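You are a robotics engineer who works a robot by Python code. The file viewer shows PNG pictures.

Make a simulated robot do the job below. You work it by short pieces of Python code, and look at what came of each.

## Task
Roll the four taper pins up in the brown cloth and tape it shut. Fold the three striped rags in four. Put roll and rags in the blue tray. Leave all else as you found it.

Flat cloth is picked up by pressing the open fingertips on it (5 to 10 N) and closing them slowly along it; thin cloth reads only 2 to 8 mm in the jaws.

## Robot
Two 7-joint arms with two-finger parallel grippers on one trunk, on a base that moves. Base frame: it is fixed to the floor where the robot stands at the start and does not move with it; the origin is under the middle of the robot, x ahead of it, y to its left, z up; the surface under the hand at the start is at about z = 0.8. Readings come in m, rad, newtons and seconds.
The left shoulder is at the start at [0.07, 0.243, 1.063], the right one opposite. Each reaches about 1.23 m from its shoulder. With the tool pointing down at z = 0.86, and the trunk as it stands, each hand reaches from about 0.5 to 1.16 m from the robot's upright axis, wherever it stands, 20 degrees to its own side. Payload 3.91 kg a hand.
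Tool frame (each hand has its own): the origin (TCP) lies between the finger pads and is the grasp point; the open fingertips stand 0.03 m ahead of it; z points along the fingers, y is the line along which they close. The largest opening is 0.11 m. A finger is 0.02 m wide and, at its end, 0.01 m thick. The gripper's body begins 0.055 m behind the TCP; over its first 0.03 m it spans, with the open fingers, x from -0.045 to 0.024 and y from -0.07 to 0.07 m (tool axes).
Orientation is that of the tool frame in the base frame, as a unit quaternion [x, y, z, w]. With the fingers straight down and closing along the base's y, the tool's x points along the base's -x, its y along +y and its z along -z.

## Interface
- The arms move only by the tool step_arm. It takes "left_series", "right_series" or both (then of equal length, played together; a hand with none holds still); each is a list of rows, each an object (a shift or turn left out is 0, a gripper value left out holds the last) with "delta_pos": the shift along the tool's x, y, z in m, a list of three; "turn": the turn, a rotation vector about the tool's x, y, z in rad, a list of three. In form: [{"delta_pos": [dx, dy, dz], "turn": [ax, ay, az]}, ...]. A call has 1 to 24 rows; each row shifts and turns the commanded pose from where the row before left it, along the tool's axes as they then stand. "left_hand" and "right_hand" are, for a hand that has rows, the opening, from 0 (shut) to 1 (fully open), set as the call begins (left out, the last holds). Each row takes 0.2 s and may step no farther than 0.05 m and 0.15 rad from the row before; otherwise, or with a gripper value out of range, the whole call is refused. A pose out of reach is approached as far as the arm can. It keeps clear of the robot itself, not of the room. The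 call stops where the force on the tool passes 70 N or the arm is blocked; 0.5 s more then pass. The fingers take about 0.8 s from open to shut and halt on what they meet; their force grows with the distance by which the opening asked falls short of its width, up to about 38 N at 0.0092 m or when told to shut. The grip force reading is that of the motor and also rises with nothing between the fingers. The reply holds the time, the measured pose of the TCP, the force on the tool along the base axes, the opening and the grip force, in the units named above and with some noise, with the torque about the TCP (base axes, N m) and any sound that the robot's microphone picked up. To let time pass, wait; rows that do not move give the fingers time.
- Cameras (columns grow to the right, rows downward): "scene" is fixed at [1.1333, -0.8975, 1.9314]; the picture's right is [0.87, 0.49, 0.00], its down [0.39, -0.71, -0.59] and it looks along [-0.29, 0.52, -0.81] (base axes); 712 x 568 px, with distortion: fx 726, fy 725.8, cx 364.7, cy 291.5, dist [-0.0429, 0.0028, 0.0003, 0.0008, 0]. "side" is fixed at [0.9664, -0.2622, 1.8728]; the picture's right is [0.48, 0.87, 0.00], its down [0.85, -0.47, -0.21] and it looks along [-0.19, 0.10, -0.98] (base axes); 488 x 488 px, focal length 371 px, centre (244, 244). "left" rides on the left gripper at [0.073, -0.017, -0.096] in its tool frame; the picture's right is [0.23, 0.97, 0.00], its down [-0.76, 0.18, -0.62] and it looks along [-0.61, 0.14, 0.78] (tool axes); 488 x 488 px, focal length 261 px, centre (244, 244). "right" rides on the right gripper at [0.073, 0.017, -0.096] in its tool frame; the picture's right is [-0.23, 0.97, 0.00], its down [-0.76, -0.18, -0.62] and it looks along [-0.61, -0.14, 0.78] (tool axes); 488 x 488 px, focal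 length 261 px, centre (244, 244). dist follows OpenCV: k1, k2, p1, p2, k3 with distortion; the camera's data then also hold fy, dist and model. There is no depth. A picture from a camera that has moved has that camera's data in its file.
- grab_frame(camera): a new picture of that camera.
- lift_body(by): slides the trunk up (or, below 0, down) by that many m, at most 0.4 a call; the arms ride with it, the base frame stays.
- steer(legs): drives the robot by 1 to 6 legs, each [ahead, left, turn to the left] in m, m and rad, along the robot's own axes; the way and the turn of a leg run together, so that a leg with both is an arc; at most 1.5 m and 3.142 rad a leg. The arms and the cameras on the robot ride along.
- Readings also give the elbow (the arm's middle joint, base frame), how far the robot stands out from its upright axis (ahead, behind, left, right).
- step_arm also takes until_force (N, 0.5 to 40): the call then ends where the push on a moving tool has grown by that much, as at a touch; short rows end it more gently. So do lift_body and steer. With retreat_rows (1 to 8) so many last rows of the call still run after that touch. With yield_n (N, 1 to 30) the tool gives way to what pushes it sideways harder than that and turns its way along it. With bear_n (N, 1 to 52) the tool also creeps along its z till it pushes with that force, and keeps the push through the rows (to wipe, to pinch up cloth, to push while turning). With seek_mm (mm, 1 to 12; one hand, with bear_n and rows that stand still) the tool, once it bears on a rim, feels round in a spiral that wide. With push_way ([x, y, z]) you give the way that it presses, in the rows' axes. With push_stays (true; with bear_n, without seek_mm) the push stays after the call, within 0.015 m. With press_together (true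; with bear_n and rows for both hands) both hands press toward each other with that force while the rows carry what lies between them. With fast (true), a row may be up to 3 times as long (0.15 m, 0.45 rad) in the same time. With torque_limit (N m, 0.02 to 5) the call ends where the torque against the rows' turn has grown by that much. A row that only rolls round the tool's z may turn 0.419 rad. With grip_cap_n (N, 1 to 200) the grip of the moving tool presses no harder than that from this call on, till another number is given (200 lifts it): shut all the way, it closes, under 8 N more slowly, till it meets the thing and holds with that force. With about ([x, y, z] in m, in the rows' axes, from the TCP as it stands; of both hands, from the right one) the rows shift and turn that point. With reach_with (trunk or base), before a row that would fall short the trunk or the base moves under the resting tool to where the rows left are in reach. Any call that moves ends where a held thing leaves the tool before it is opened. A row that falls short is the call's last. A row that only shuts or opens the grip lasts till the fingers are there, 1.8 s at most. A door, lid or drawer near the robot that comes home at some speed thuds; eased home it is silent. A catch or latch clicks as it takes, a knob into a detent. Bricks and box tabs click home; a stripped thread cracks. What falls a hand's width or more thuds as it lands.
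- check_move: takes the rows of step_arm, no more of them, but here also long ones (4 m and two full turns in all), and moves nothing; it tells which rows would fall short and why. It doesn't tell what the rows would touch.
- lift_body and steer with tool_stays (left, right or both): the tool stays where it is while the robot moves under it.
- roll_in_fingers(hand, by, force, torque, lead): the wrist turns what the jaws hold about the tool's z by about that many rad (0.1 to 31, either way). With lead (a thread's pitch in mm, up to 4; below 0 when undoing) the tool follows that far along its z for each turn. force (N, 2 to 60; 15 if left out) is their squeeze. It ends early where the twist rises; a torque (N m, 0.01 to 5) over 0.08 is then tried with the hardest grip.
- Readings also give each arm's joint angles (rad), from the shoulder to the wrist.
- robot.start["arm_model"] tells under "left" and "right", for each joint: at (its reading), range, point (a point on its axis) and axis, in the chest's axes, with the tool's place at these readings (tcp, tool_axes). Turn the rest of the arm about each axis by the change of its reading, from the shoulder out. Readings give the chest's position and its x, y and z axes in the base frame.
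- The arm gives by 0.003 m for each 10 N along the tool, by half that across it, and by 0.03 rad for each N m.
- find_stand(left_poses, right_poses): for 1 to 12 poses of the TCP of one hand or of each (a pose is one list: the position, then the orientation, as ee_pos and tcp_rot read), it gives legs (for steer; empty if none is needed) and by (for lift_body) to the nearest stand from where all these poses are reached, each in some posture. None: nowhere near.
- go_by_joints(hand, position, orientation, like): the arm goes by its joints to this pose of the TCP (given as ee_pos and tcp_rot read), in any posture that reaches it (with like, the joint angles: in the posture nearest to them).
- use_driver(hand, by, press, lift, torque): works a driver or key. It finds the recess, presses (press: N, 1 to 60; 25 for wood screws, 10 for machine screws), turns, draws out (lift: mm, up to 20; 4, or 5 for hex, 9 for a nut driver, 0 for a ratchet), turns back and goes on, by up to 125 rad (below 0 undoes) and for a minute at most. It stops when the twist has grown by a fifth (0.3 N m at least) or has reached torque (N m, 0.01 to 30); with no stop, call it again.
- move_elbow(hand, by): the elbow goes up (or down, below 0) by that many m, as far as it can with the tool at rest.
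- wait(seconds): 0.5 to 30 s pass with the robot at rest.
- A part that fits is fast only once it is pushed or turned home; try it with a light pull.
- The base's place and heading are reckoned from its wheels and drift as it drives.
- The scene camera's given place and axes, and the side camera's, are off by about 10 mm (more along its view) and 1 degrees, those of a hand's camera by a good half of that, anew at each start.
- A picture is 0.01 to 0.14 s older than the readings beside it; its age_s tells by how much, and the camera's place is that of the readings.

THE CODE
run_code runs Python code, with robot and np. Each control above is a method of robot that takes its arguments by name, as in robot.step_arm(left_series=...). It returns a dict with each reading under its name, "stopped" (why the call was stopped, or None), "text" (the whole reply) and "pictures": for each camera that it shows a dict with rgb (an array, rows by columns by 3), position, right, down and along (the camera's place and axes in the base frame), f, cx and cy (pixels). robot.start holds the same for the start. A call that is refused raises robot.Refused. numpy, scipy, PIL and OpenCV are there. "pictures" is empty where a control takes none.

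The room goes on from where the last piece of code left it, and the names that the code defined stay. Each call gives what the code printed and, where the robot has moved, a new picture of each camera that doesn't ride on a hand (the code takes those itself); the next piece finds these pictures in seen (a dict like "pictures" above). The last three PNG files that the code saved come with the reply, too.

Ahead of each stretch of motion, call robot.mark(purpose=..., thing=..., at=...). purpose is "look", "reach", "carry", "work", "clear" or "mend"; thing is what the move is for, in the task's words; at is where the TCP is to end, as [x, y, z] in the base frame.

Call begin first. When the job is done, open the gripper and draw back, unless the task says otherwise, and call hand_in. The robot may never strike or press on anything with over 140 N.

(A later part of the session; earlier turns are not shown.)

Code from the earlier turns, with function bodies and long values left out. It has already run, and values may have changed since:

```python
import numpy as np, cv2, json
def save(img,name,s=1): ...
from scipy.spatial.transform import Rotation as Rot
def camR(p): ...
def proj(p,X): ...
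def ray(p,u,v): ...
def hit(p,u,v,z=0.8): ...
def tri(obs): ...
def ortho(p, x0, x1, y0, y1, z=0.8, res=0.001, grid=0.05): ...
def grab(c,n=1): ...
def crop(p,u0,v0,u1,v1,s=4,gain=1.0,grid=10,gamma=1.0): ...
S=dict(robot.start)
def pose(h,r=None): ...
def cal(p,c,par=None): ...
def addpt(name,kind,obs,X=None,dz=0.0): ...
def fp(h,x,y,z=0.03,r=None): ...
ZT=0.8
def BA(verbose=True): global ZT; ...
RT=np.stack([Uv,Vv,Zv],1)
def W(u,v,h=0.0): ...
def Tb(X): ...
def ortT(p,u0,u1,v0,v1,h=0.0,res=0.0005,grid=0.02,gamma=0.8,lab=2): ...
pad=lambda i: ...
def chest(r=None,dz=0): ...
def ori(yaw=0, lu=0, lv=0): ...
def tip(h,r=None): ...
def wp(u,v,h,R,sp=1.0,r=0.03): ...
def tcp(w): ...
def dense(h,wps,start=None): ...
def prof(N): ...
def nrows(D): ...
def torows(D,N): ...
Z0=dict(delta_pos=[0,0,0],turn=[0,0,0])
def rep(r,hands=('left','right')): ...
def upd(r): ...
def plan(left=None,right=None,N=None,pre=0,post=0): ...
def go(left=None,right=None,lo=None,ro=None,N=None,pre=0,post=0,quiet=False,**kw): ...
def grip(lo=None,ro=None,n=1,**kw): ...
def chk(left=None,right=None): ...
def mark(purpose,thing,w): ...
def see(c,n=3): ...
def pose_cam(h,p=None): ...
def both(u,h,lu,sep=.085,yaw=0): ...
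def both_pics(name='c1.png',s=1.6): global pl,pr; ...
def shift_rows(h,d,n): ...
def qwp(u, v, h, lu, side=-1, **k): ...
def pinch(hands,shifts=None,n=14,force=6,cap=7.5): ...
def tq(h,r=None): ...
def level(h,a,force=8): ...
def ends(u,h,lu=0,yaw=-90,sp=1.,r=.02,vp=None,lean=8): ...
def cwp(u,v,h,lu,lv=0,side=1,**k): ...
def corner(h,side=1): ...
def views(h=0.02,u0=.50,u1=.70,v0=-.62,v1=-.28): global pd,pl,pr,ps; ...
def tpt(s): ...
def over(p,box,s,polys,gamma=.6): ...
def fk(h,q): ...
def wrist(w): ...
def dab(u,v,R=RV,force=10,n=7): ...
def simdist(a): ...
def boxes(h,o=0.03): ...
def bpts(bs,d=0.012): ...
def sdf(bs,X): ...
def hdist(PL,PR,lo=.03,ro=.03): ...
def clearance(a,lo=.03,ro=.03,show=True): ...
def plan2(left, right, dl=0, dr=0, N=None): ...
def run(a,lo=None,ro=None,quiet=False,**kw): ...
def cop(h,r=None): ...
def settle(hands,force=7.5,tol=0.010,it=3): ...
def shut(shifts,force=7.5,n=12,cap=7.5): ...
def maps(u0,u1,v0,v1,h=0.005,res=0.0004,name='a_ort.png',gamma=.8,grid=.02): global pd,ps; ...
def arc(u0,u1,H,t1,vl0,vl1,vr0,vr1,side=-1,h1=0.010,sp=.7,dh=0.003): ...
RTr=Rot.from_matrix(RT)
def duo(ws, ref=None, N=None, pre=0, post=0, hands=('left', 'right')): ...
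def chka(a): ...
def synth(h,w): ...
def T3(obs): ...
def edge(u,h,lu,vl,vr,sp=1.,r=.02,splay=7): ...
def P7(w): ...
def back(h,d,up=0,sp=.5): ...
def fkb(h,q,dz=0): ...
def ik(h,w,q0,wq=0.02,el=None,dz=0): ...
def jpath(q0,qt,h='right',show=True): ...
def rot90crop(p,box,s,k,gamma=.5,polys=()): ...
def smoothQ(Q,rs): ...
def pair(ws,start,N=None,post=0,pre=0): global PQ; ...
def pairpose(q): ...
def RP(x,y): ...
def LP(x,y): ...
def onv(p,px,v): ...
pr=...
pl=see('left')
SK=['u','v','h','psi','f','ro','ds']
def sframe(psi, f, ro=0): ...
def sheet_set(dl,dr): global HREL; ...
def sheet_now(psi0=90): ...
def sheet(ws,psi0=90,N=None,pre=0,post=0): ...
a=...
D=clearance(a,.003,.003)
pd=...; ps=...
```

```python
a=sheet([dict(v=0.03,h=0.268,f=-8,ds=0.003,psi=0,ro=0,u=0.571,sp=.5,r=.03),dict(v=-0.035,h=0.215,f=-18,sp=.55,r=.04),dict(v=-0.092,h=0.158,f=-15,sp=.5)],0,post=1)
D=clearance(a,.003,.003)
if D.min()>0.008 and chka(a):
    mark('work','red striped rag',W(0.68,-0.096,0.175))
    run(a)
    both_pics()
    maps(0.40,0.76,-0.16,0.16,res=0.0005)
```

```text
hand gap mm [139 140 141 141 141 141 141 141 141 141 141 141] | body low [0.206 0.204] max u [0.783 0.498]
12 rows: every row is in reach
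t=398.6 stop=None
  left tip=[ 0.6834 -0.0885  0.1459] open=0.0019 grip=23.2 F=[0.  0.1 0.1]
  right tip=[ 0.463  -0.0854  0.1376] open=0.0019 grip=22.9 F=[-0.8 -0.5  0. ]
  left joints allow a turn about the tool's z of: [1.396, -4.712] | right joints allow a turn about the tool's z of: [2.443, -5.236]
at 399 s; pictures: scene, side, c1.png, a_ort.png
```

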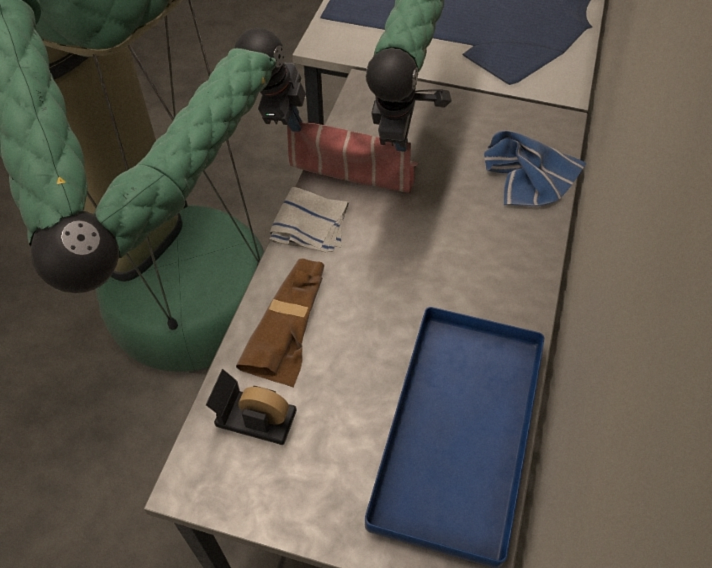

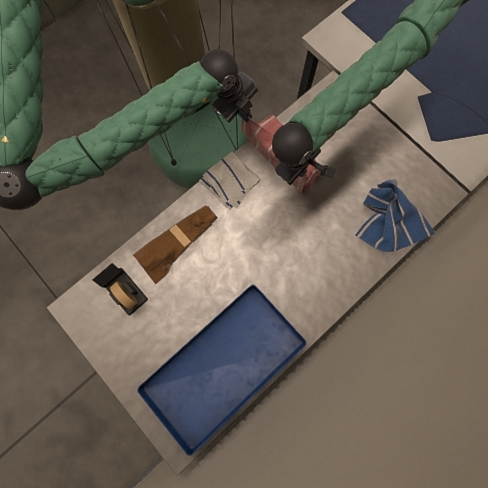

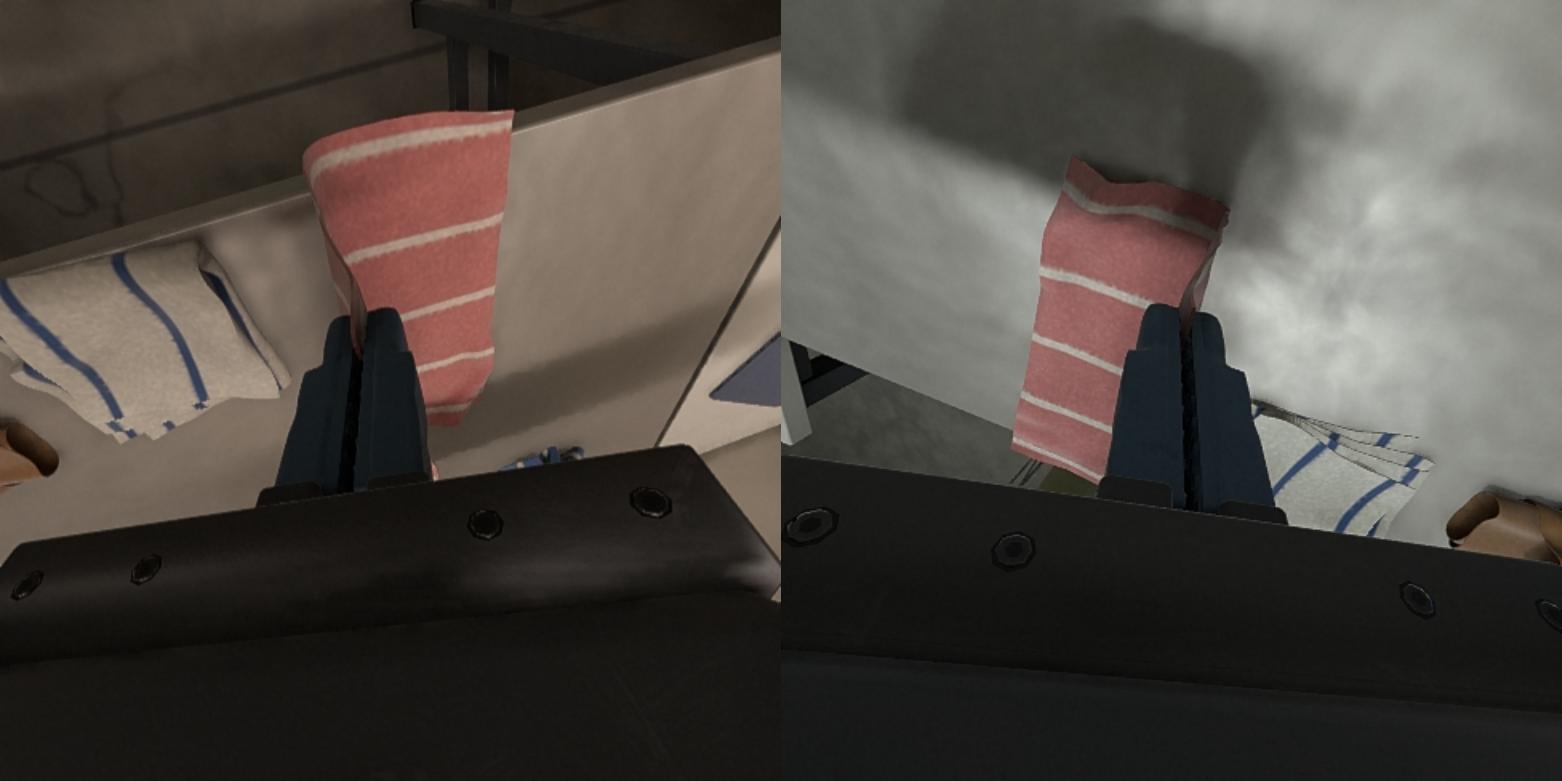

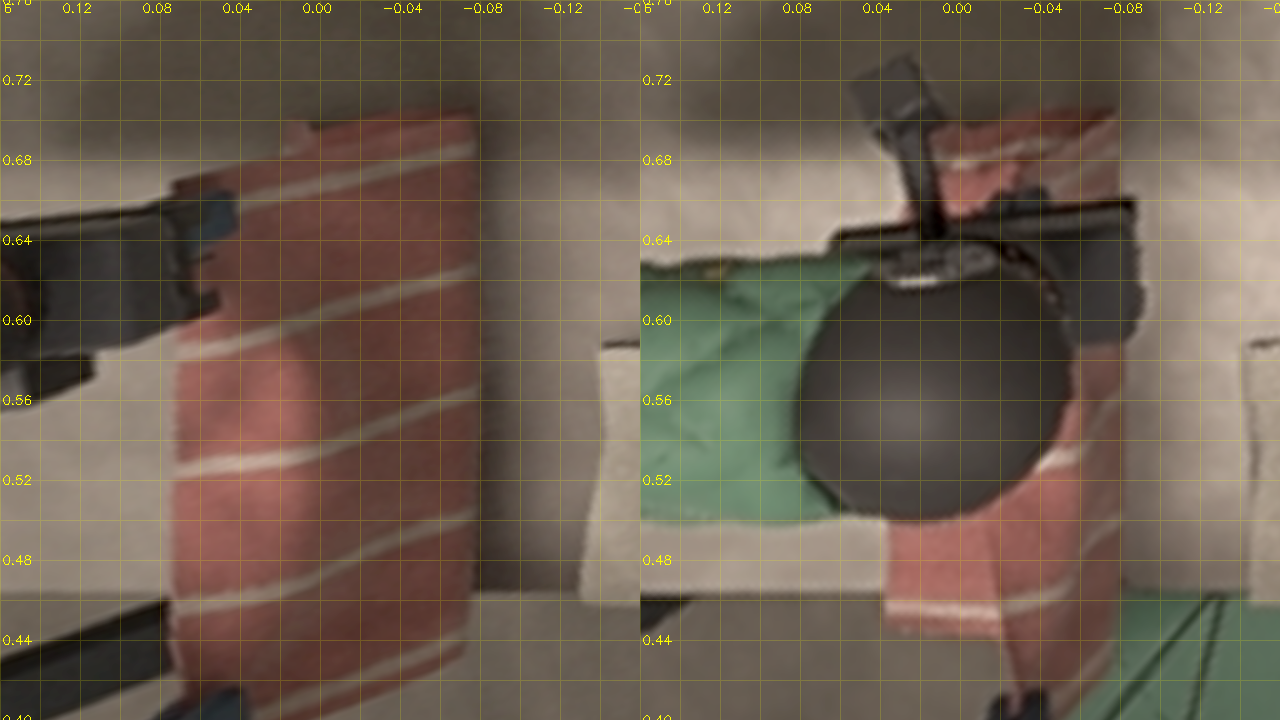

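```python
for n,p,px in [('A',pr,(514,110)),('s2',pr,(503,217)),('s3',pr,(494,289)),('s4',pr,(493,351)),('B',pl,(1074-781,155)),('s4',pl,(1041-781,271)),('s3',pl,(1033-781,338)),('A',pl,(1012-781,450))]:
    print(n,Tb(hit(p,px[0]/1.6,px[1]/1.6,ZT+0.004)).round(4))
a=sheet([dict(v=-0.072,h=0.127,f=10,sp=.55,r=.03),dict(v=-0.02,h=0.092,f=30,sp=.55,r=.04),dict(v=0.016,h=0.055,f=44,sp=.45,r=.02),dict(v=0.026,h=0.031,f=48,sp=.35)],0,post=1)
D=clearance(a,.012,.012)
if D.min()>0.008 and chka(a):
    mark('work','red striped rag',W(0.68,0.04,0.04))
    run(a)
    both_pics()
    maps(0.40,0.76,-0.16,0.16,res=0.0005)
```

```text
A [0.451  0.0383 0.004 ]
s2 [0.5124 0.0343 0.004 ]
s3 [0.5685 0.0293 0.004 ]
s4 [0.6345 0.0302 0.004 ]
B [0.7004 0.0201 0.004 ]
s4 [0.622  0.0322 0.004 ]
s3 [0.5667 0.0323 0.004 ]
A [0.4393 0.04   0.004 ]
hand gap mm [139 139 139 139 139 139 139 139 139 139 139 139 139] | body low [0.028 0.021] max u [0.782 0.498]
13 rows: every row is in reach
t=402.3 stop=None
  left tip=[0.6834 0.0151 0.0235] open=0.0019 grip=23.0 F=[-0.1  1.4  0.1]
  right tip=[0.4625 0.0103 0.0163] open=0.0019 grip=22.7 F=[-1.2 -0.3  0.2]
  left joints allow a turn about the tool's z of: [0.698, -5.236] | right joints allow a turn about the tool's z of: [1.222, -4.712]
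at 402 s; pictures: scene, side, c1.png, a_ort.png
```

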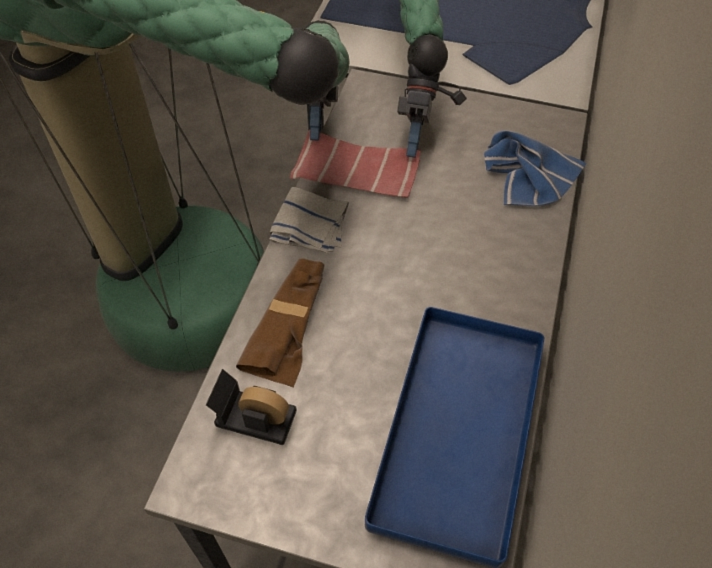

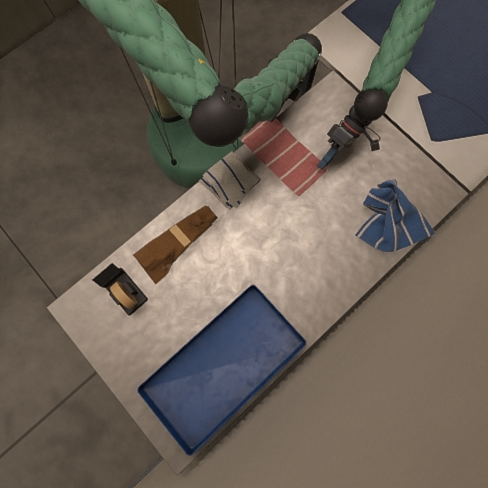

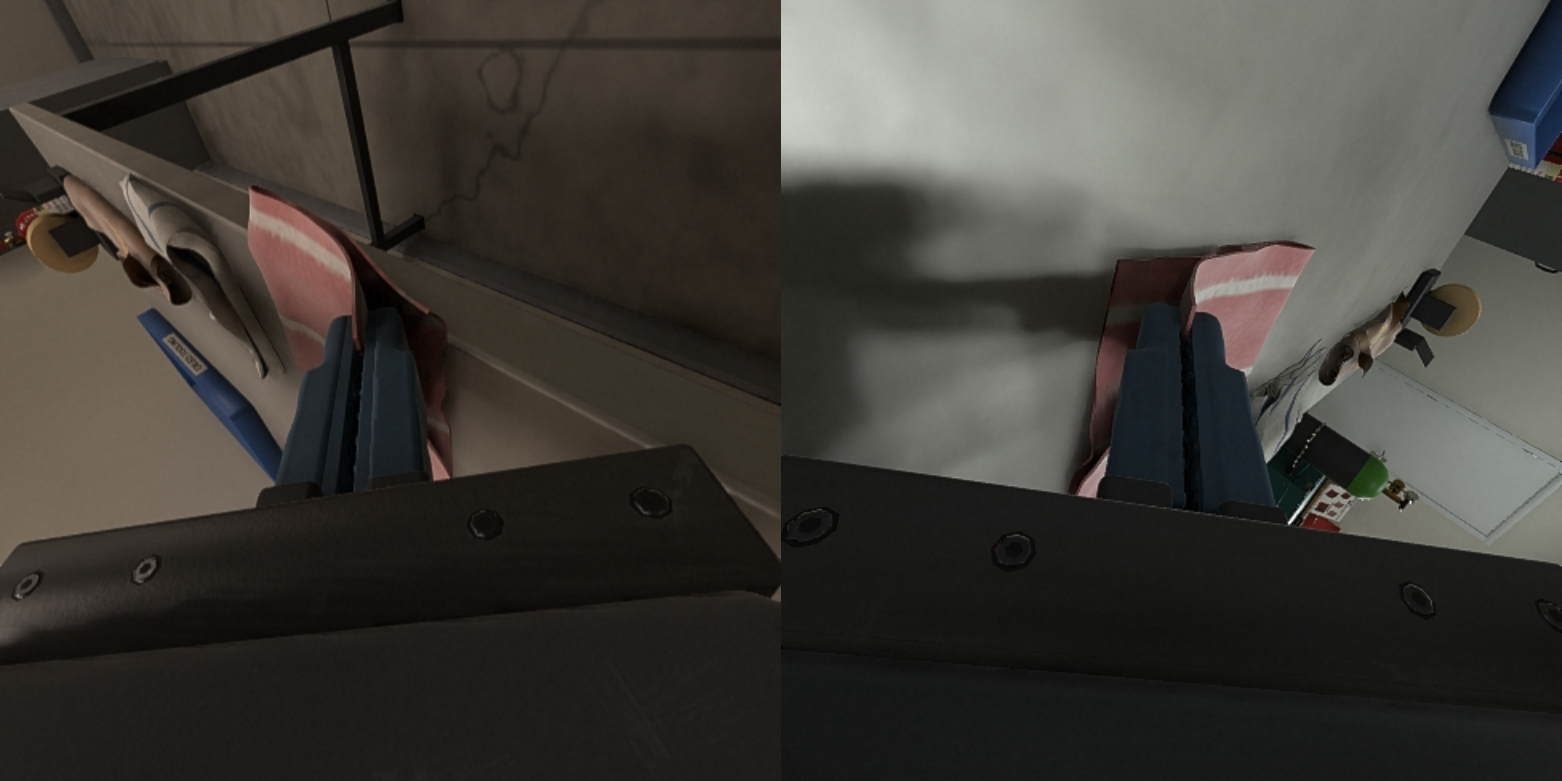

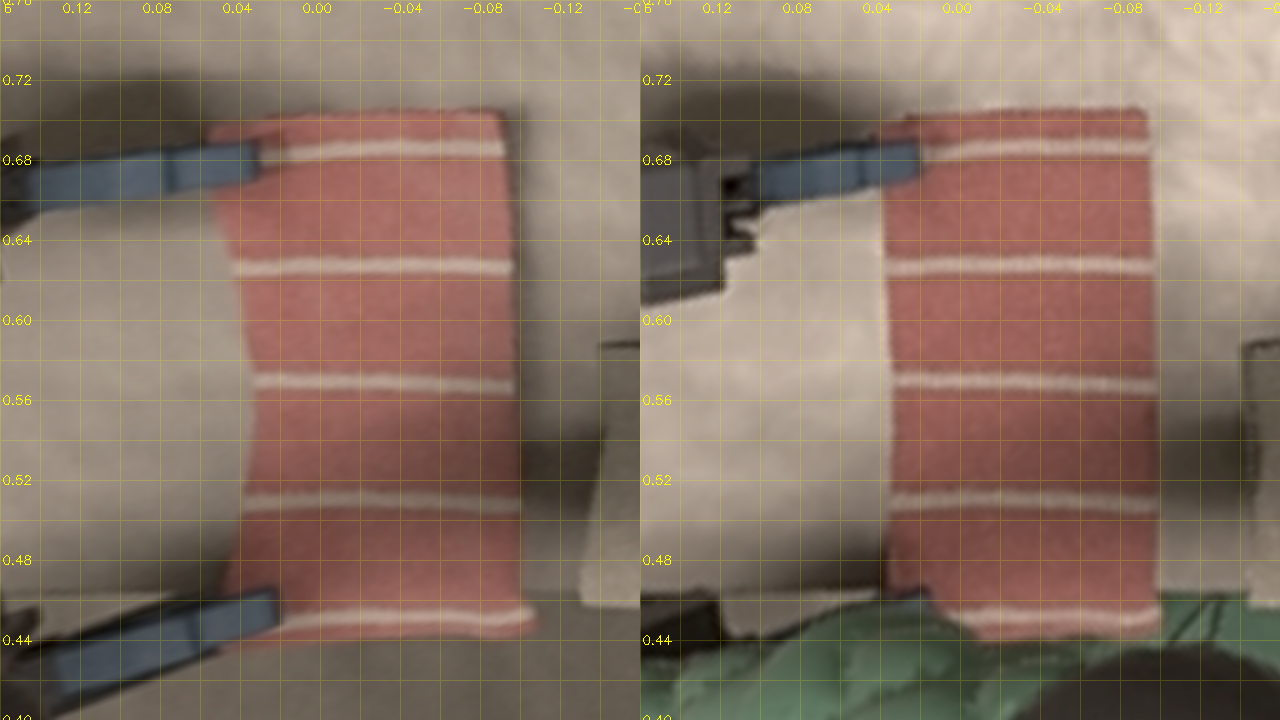

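```python
VL,VR=0.014,-0.078
e2=edge(0.41,0.04,-70,VL,VR,splay=6,r=.015); e3=edge(0.405,0.008,-78,VL,VR,sp=.7,splay=5)
Lw=[back('left',0.035,sp=.5),wp(0.60,0.06,0.10,ori(-140,-10,25),r=.05),wp(0.47,0.035,0.08,ori(-100,-50,12),r=.04),e2[0],e3[0]]
Rw=[back('right',0.035,sp=.5),wp(0.445,-0.03,0.08,ori(40,-25,15),r=.04),e2[1],e3[1]]
Dl,Dr=dense('left',Lw),dense('right',Rw); n=max(nrows(Dl),nrows(Dr)); print(nrows(Dl),nrows(Dr))
a={'left_series':[Z0]*3+torows(Dl,n)+[Z0],'right_series':[Z0]*3+torows(Dr,n)+[Z0]}
D=clearance(a,.012,.012)
if D.min()>0.008 and chka(a):
    mark('reach','red striped rag',edge(0.4595,0.005,-78,VL,VR)[0])
    run(a,lo=.012,ro=.012)
    pr=see('right'); pl=see('left')
    save(np.hstack([rot90crop(pl,(60,20,440,330),3,1),rot90crop(pr,(48,20,428,330),3,-1)]),'c1.png')
    maps(0.40,0.76,-0.16,0.16,res=0.0005)
```

```text
17 17
hand gap mm [139 139 139 140 141 131 120 112 106  99  84  70  56  43  33  25  21  18
  18  17  17] | body low [0.028 0.021] max u [0.782 0.498]
21 rows: every row is in reach
t=407.9 stop=None
  left tip=[0.4051 0.0138 0.0072] open=0.0119 grip=0.1 F=[-1.1  1.1 -0.2]
  right tip=[ 0.4047 -0.0785  0.0076] open=0.0119 grip=0.0 F=[-1.1 -0.8 -0.4]
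  left joints allow a turn about the tool's z of: [3.142, -2.618] | right joints allow a turn about the tool's z of: [2.618, -3.142]
at 408 s; pictures: scene, side, c1.png, a_ort.png
```

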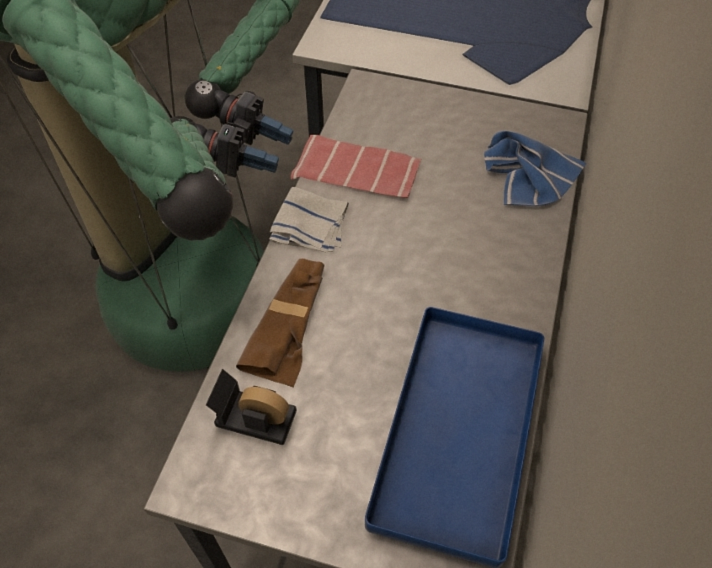

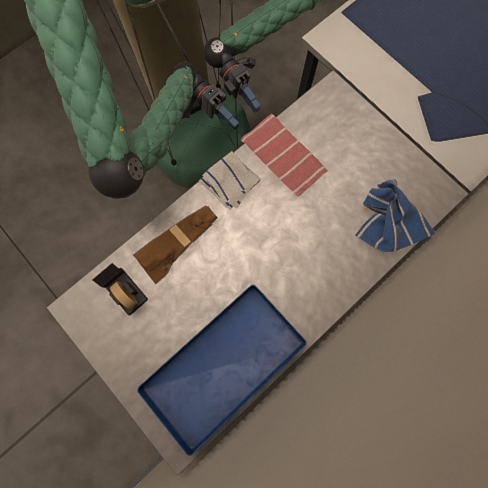

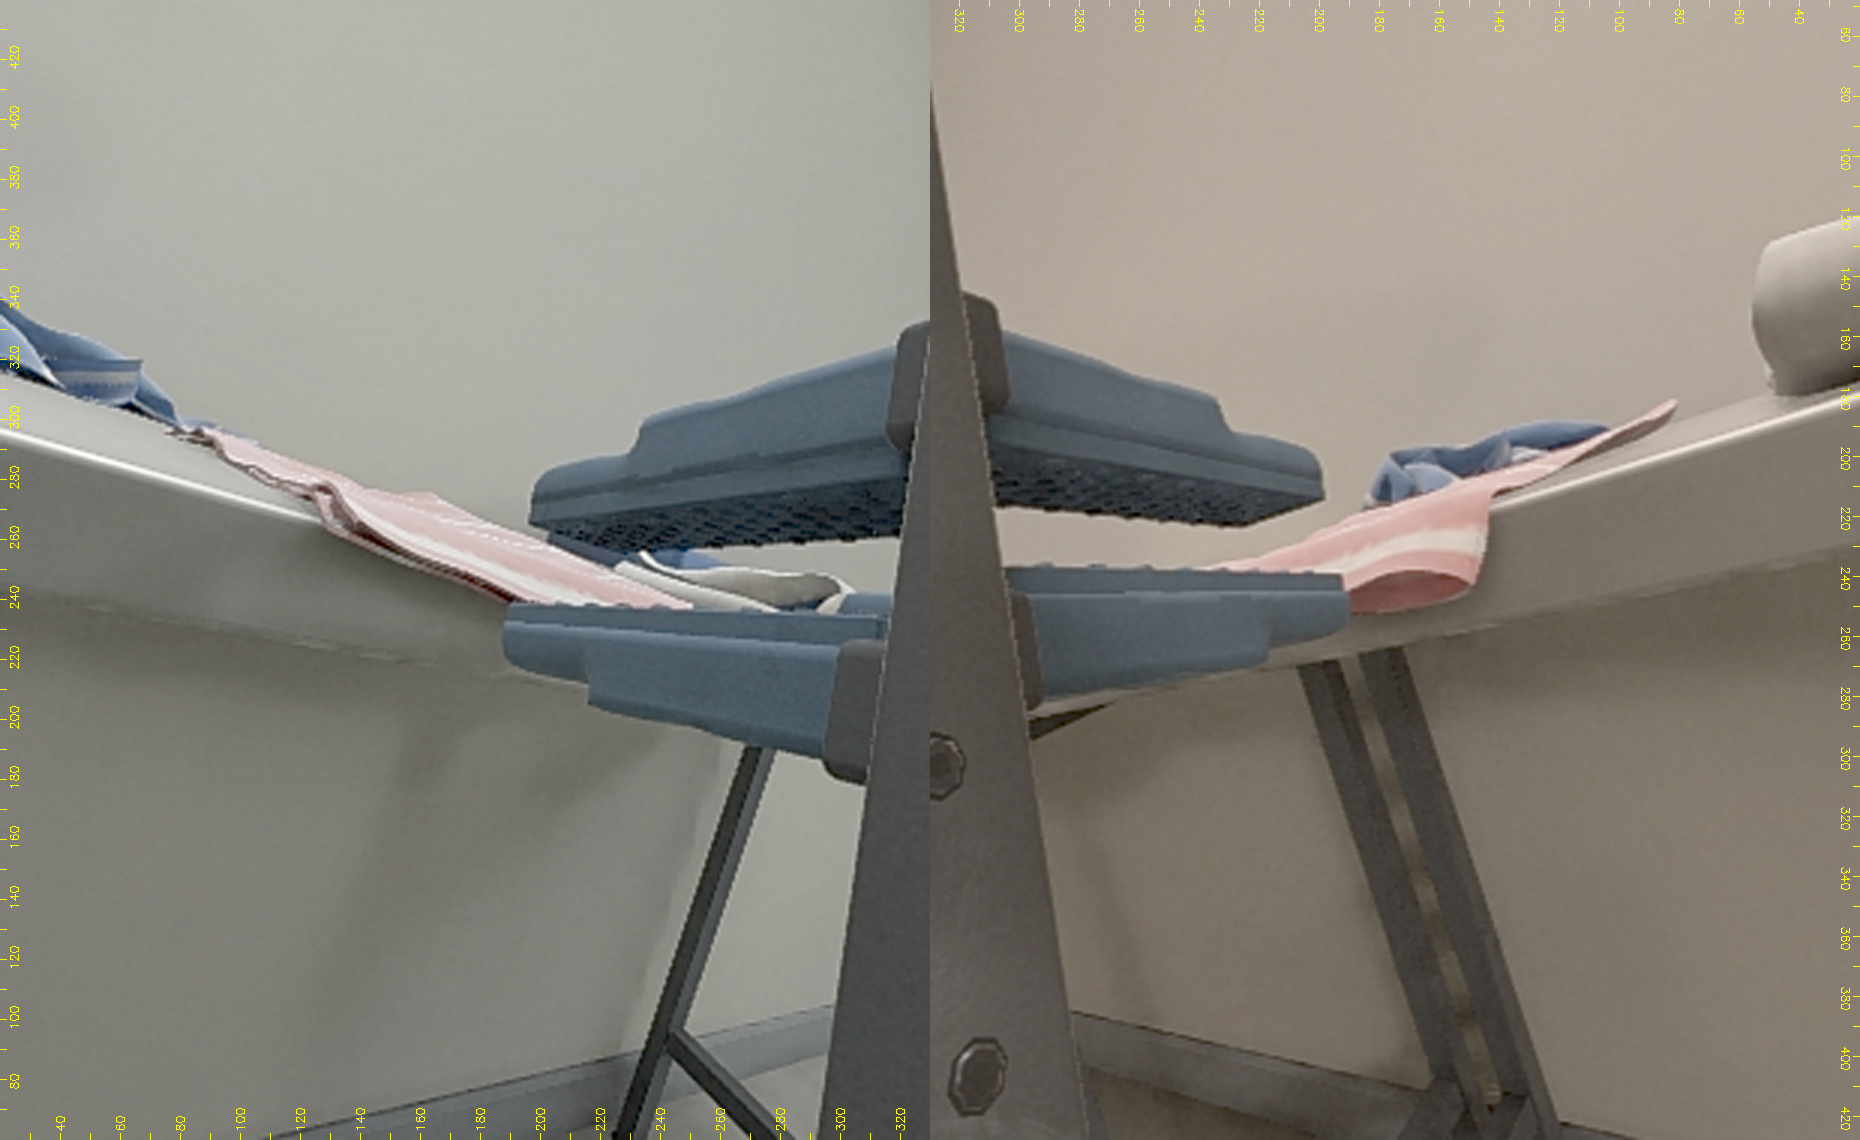

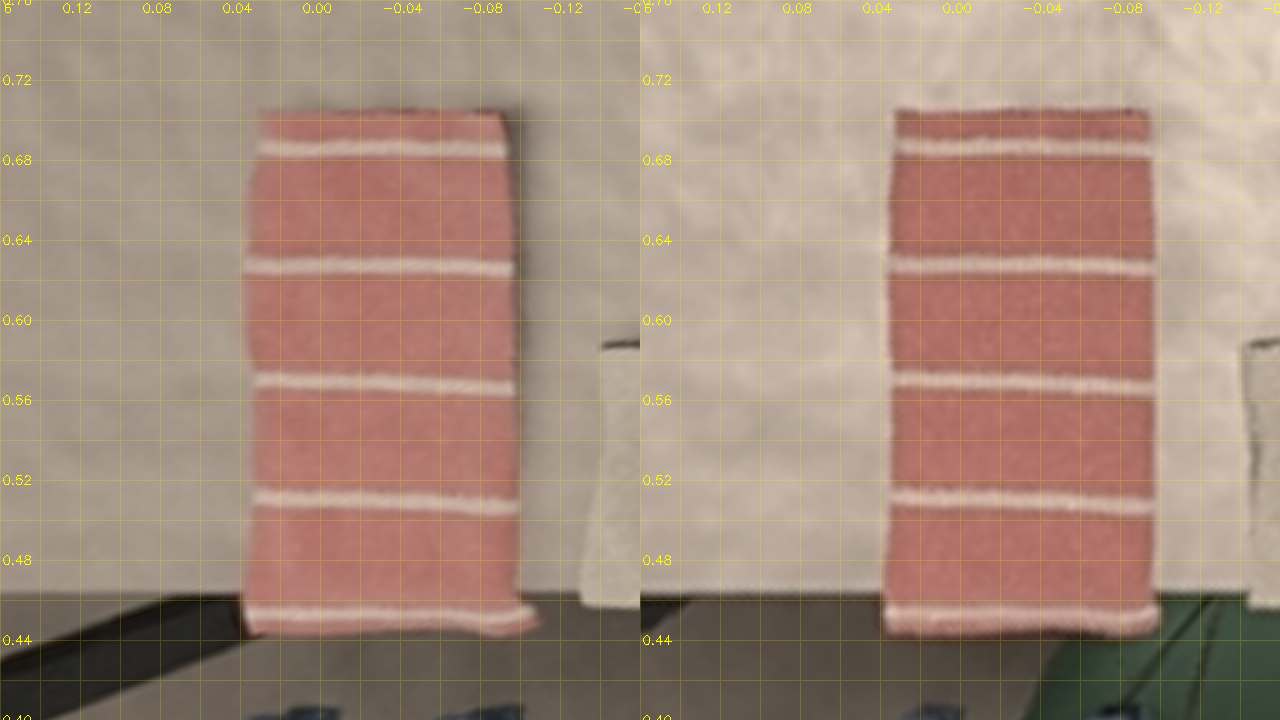

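```python
print(S['trunk travel left (down, up)'])
e1=edge(0.422,-0.002,-78,VL,VR,sp=.4,splay=5,r=.008); e2=edge(0.459,-0.001,-78,VL,VR,sp=.35,splay=5)
e1[0]['p']=W(0.422,VL,0.001); e2[0]['p']=W(0.459,VL,0.002)
go(left=[e1[0],e2[0]],right=[e1[1],e2[1]],lo=.042,ro=.042,pre=1)
e3=edge(0.4595,0.007,-78,VL,VR,sp=.2,splay=5)
go(left=[e3[0]],right=[e3[1]],lo=0,ro=0,N=2,post=5,grip_cap_n=25)
pr=see('right'); pl=see('left')
save(np.hstack([rot90crop(pl,(160,100,340,300),4,1),rot90crop(pr,(148,100,328,300),4,-1)]),'c1.png')
```

```text
[-0.817, 0.123]
t=409.9 stop=None
  left tip=[0.4586 0.0142 0.0018] open=0.0421 grip=0.0 F=[-1.   1.  -0.4]
  right tip=[ 0.4599 -0.0783 -0.0009] open=0.0421 grip=0.1 F=[-1.4 -0.7 -0.6]
  left joints allow a turn about the tool's z of: [3.142, -2.443] | right joints allow a turn about the tool's z of: [2.618, -3.142]
t=411.8 stop=None
  left tip=[0.4604 0.0141 0.0074] open=0.0027 grip=38.5 F=[-0.5  1.  -0.3]
  right tip=[ 0.459  -0.0772  0.0067] open=0.0027 grip=20.3 F=[-1.8 -0.7 -0.2]
  left joints allow a turn about the tool's z of: [3.316, -2.618] | right joints allow a turn about the tool's z of: [2.618, -2.967]
at 412 s; pictures: scene, side, c1.png
```

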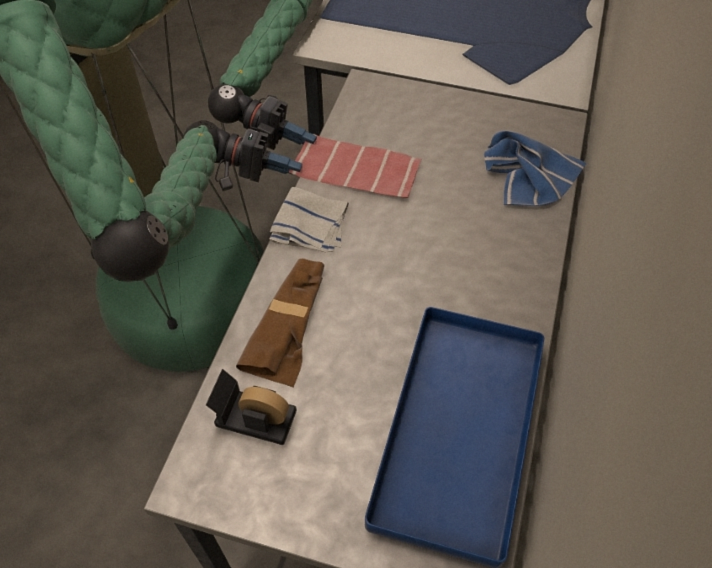

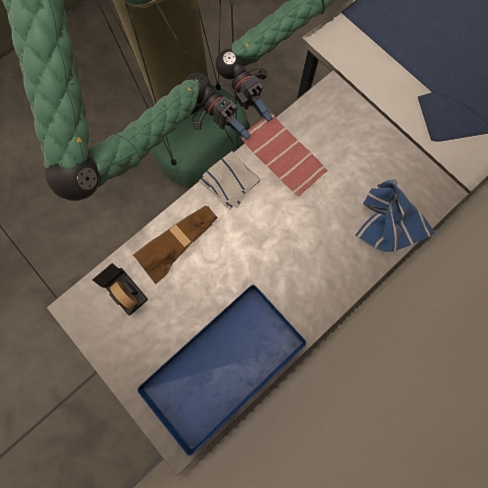

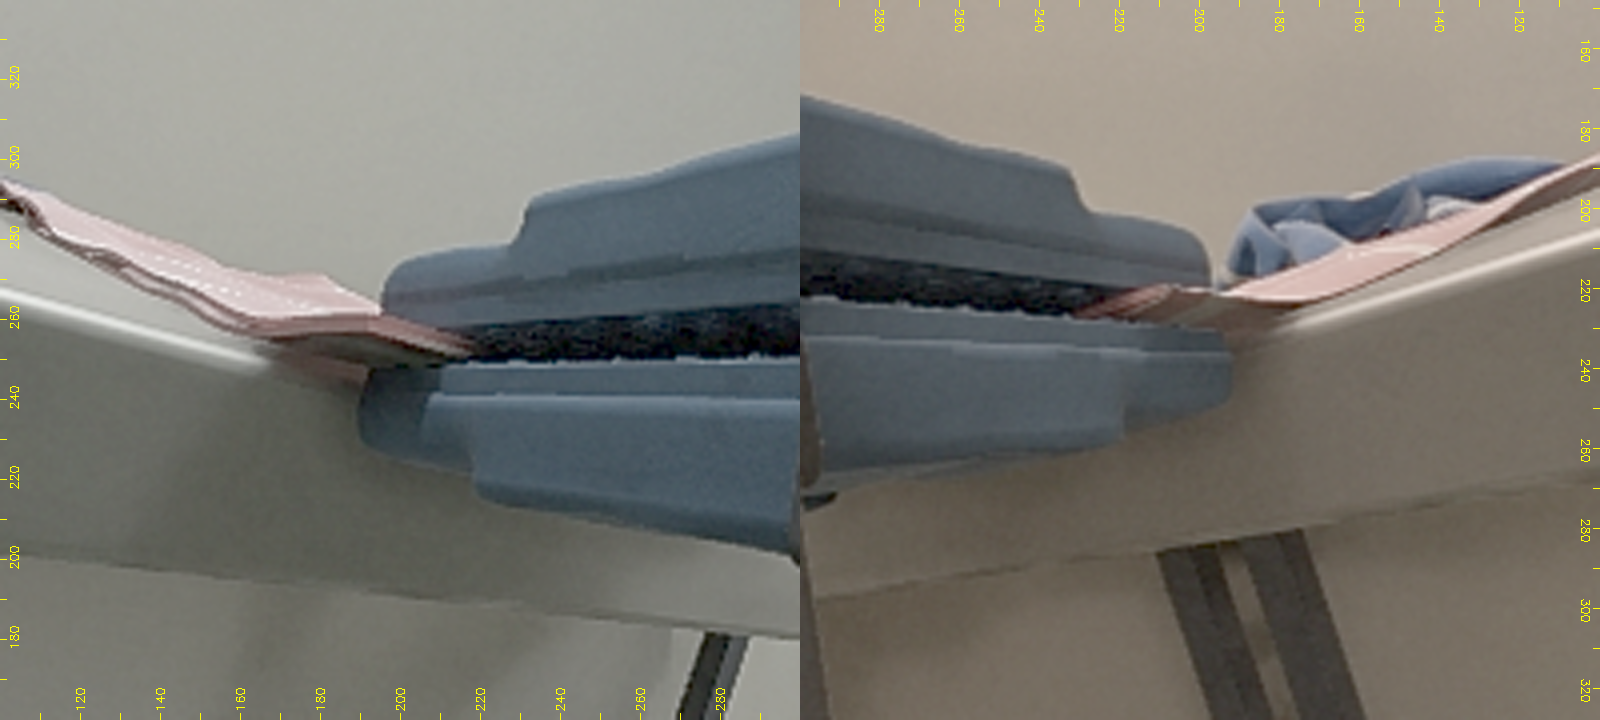

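```python
a=duo([dict(u=0.447,h=0.07,lu=36,sp=.7),dict(u=0.447,h=0.125,lu=64,sp=.6),dict(u=0.447,h=0.168,lu=76,sp=.5)],post=1)
D=clearance(a,.003,.003)
if chka(a):
    mark('work','red striped rag',W(0.57,0.014,0.035))
    run(a)
    both_pics()
    maps(0.40,0.76,-0.16,0.16,res=0.0005)
```

```text
hand gap mm [16 16 16 16 16 16 16 16 16 16 16 16] | body low [0.192 0.193] max u [0.515 0.514]
12 rows: every row is in reach
t=414.7 stop=None
  left tip=[0.4473 0.013  0.1683] open=0.0027 grip=22.9 F=[-0.3  0.7 -0.1]
  right tip=[ 0.4458 -0.0774  0.1685] open=0.0027 grip=22.6 F=[-0.9 -0.2 -0.2]
  left joints allow a turn about the tool's z of: [3.142, -2.618] | right joints allow a turn about the tool's z of: [2.618, -2.967]
at 415 s; pictures: scene, side, c1.png, a_ort.png
```

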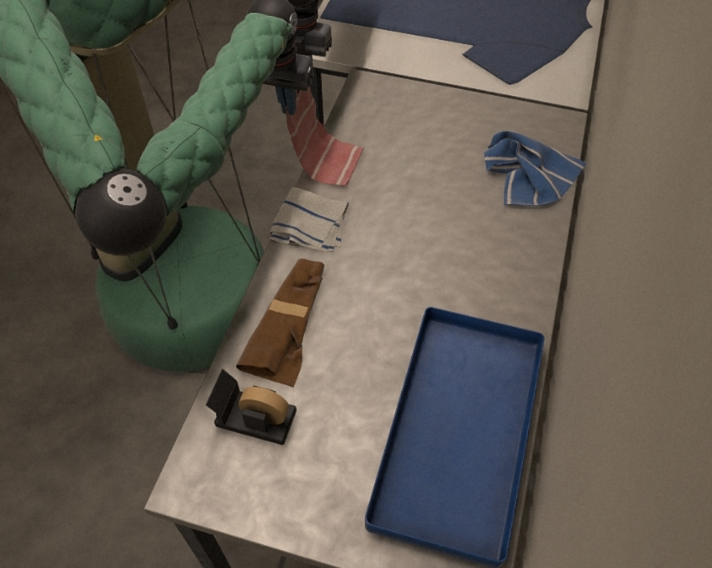

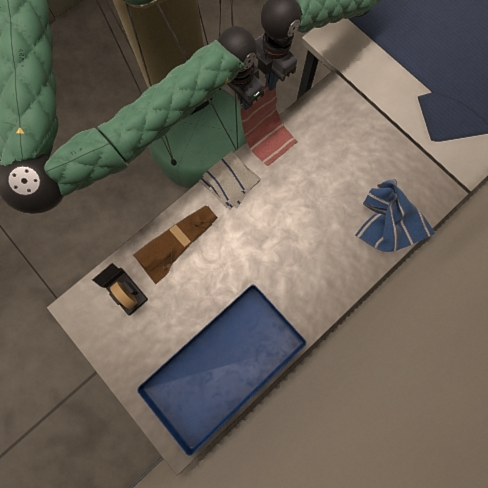

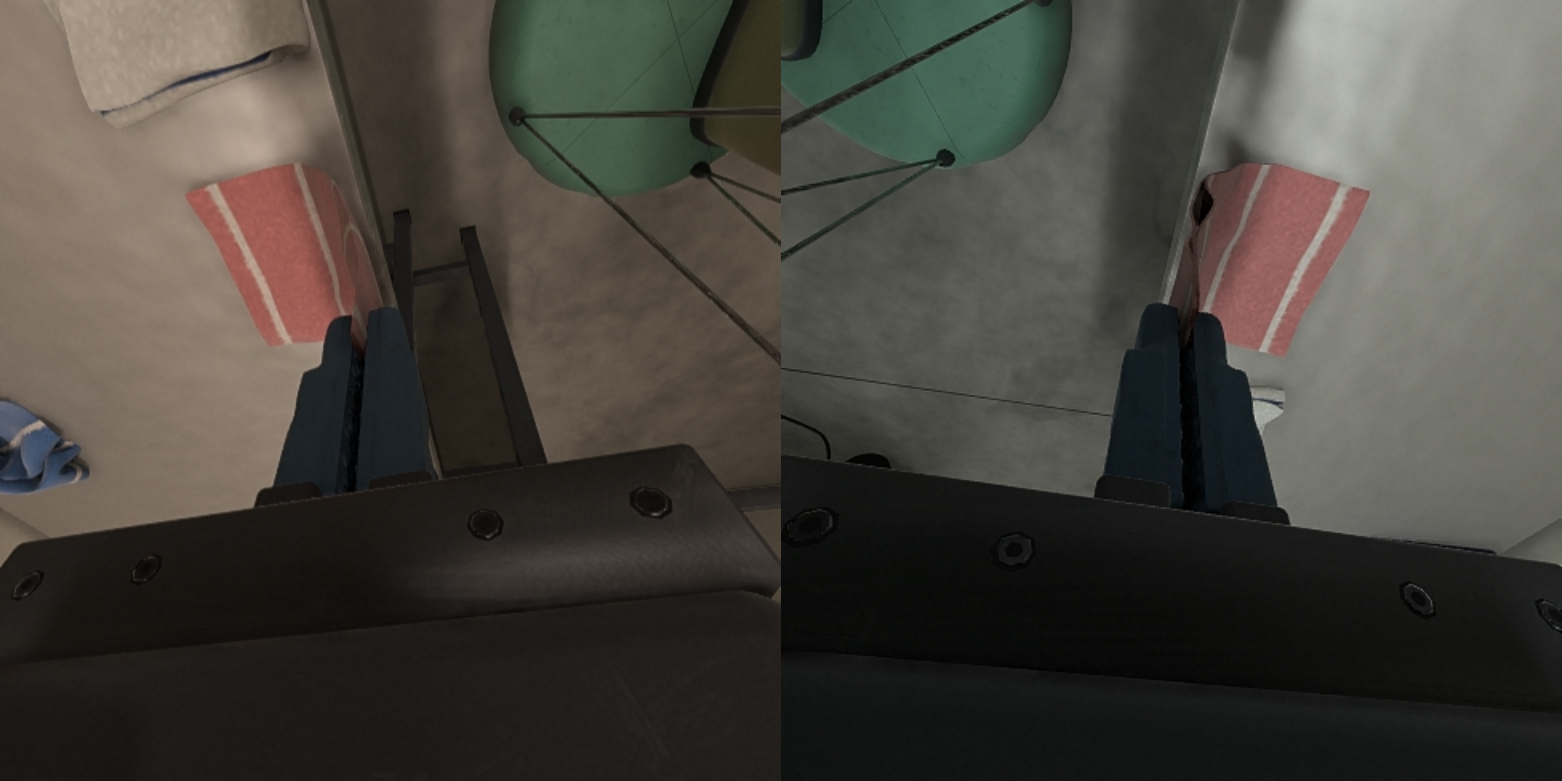

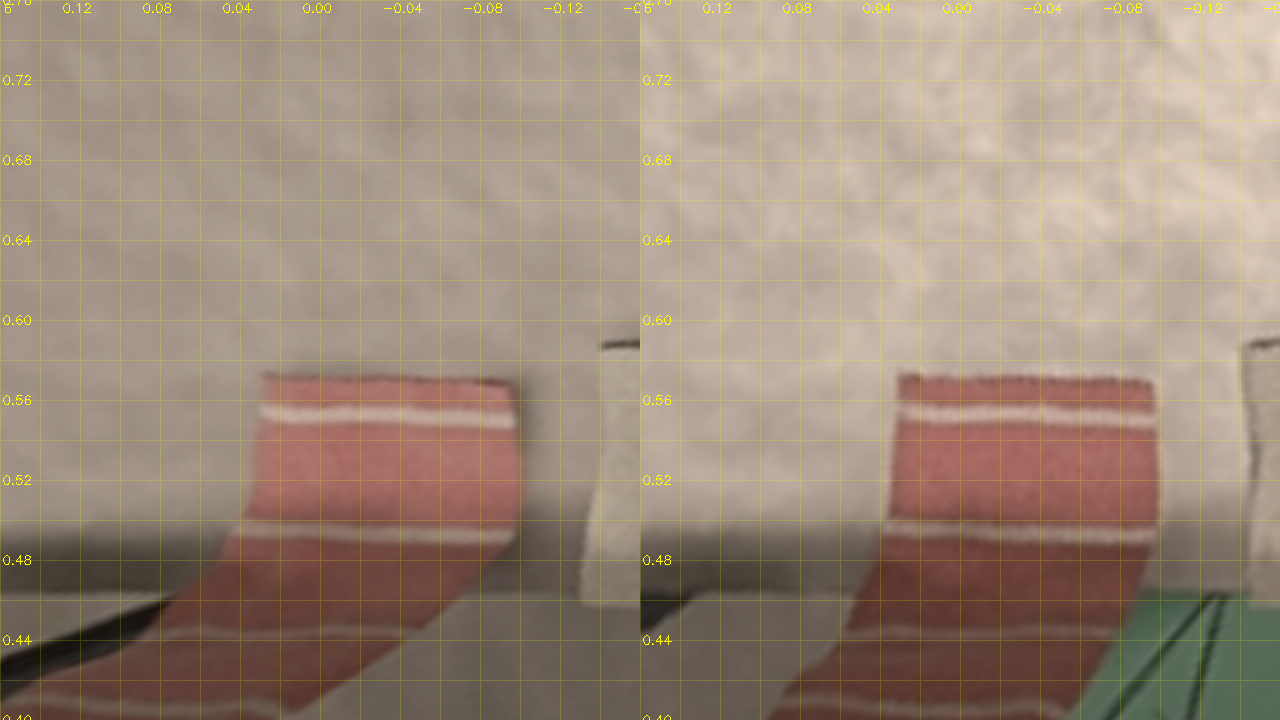

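```python
a=duo([dict(u=0.447,h=0.118,lu=7,sp=.6),dict(u=0.503,h=0.078,v=-0.033,lu=35,sp=.6),dict(u=0.531,h=0.048,lu=44,sp=.45,r=.015),dict(u=0.543,h=0.022,lu=50,sp=.35)],post=1)
D=clearance(a,.012,.012)
if chka(a):
    run(a)
    both_pics()
    maps(0.40,0.68,-0.16,0.12,res=0.0004)
```

```text
hand gap mm [15 15 15 15 15 15 15 15 15 15 15 15] | body low [0.024 0.026] max u [0.778 0.777]
12 rows: every row is in reach
t=417.6 stop=None
  left tip=[0.5435 0.0128 0.0207] open=0.0027 grip=23.6 F=[ 0.1  0.8 -0.3]
  right tip=[ 0.5426 -0.0779  0.0222] open=0.0027 grip=23.7 F=[-0.6 -0.5 -0.1]
  left joints allow a turn about the tool's z of: [2.618, -2.443] | right joints allow a turn about the tool's z of: [2.618, -2.443]
at 418 s; pictures: scene, side, c1.png, a_ort.png
```

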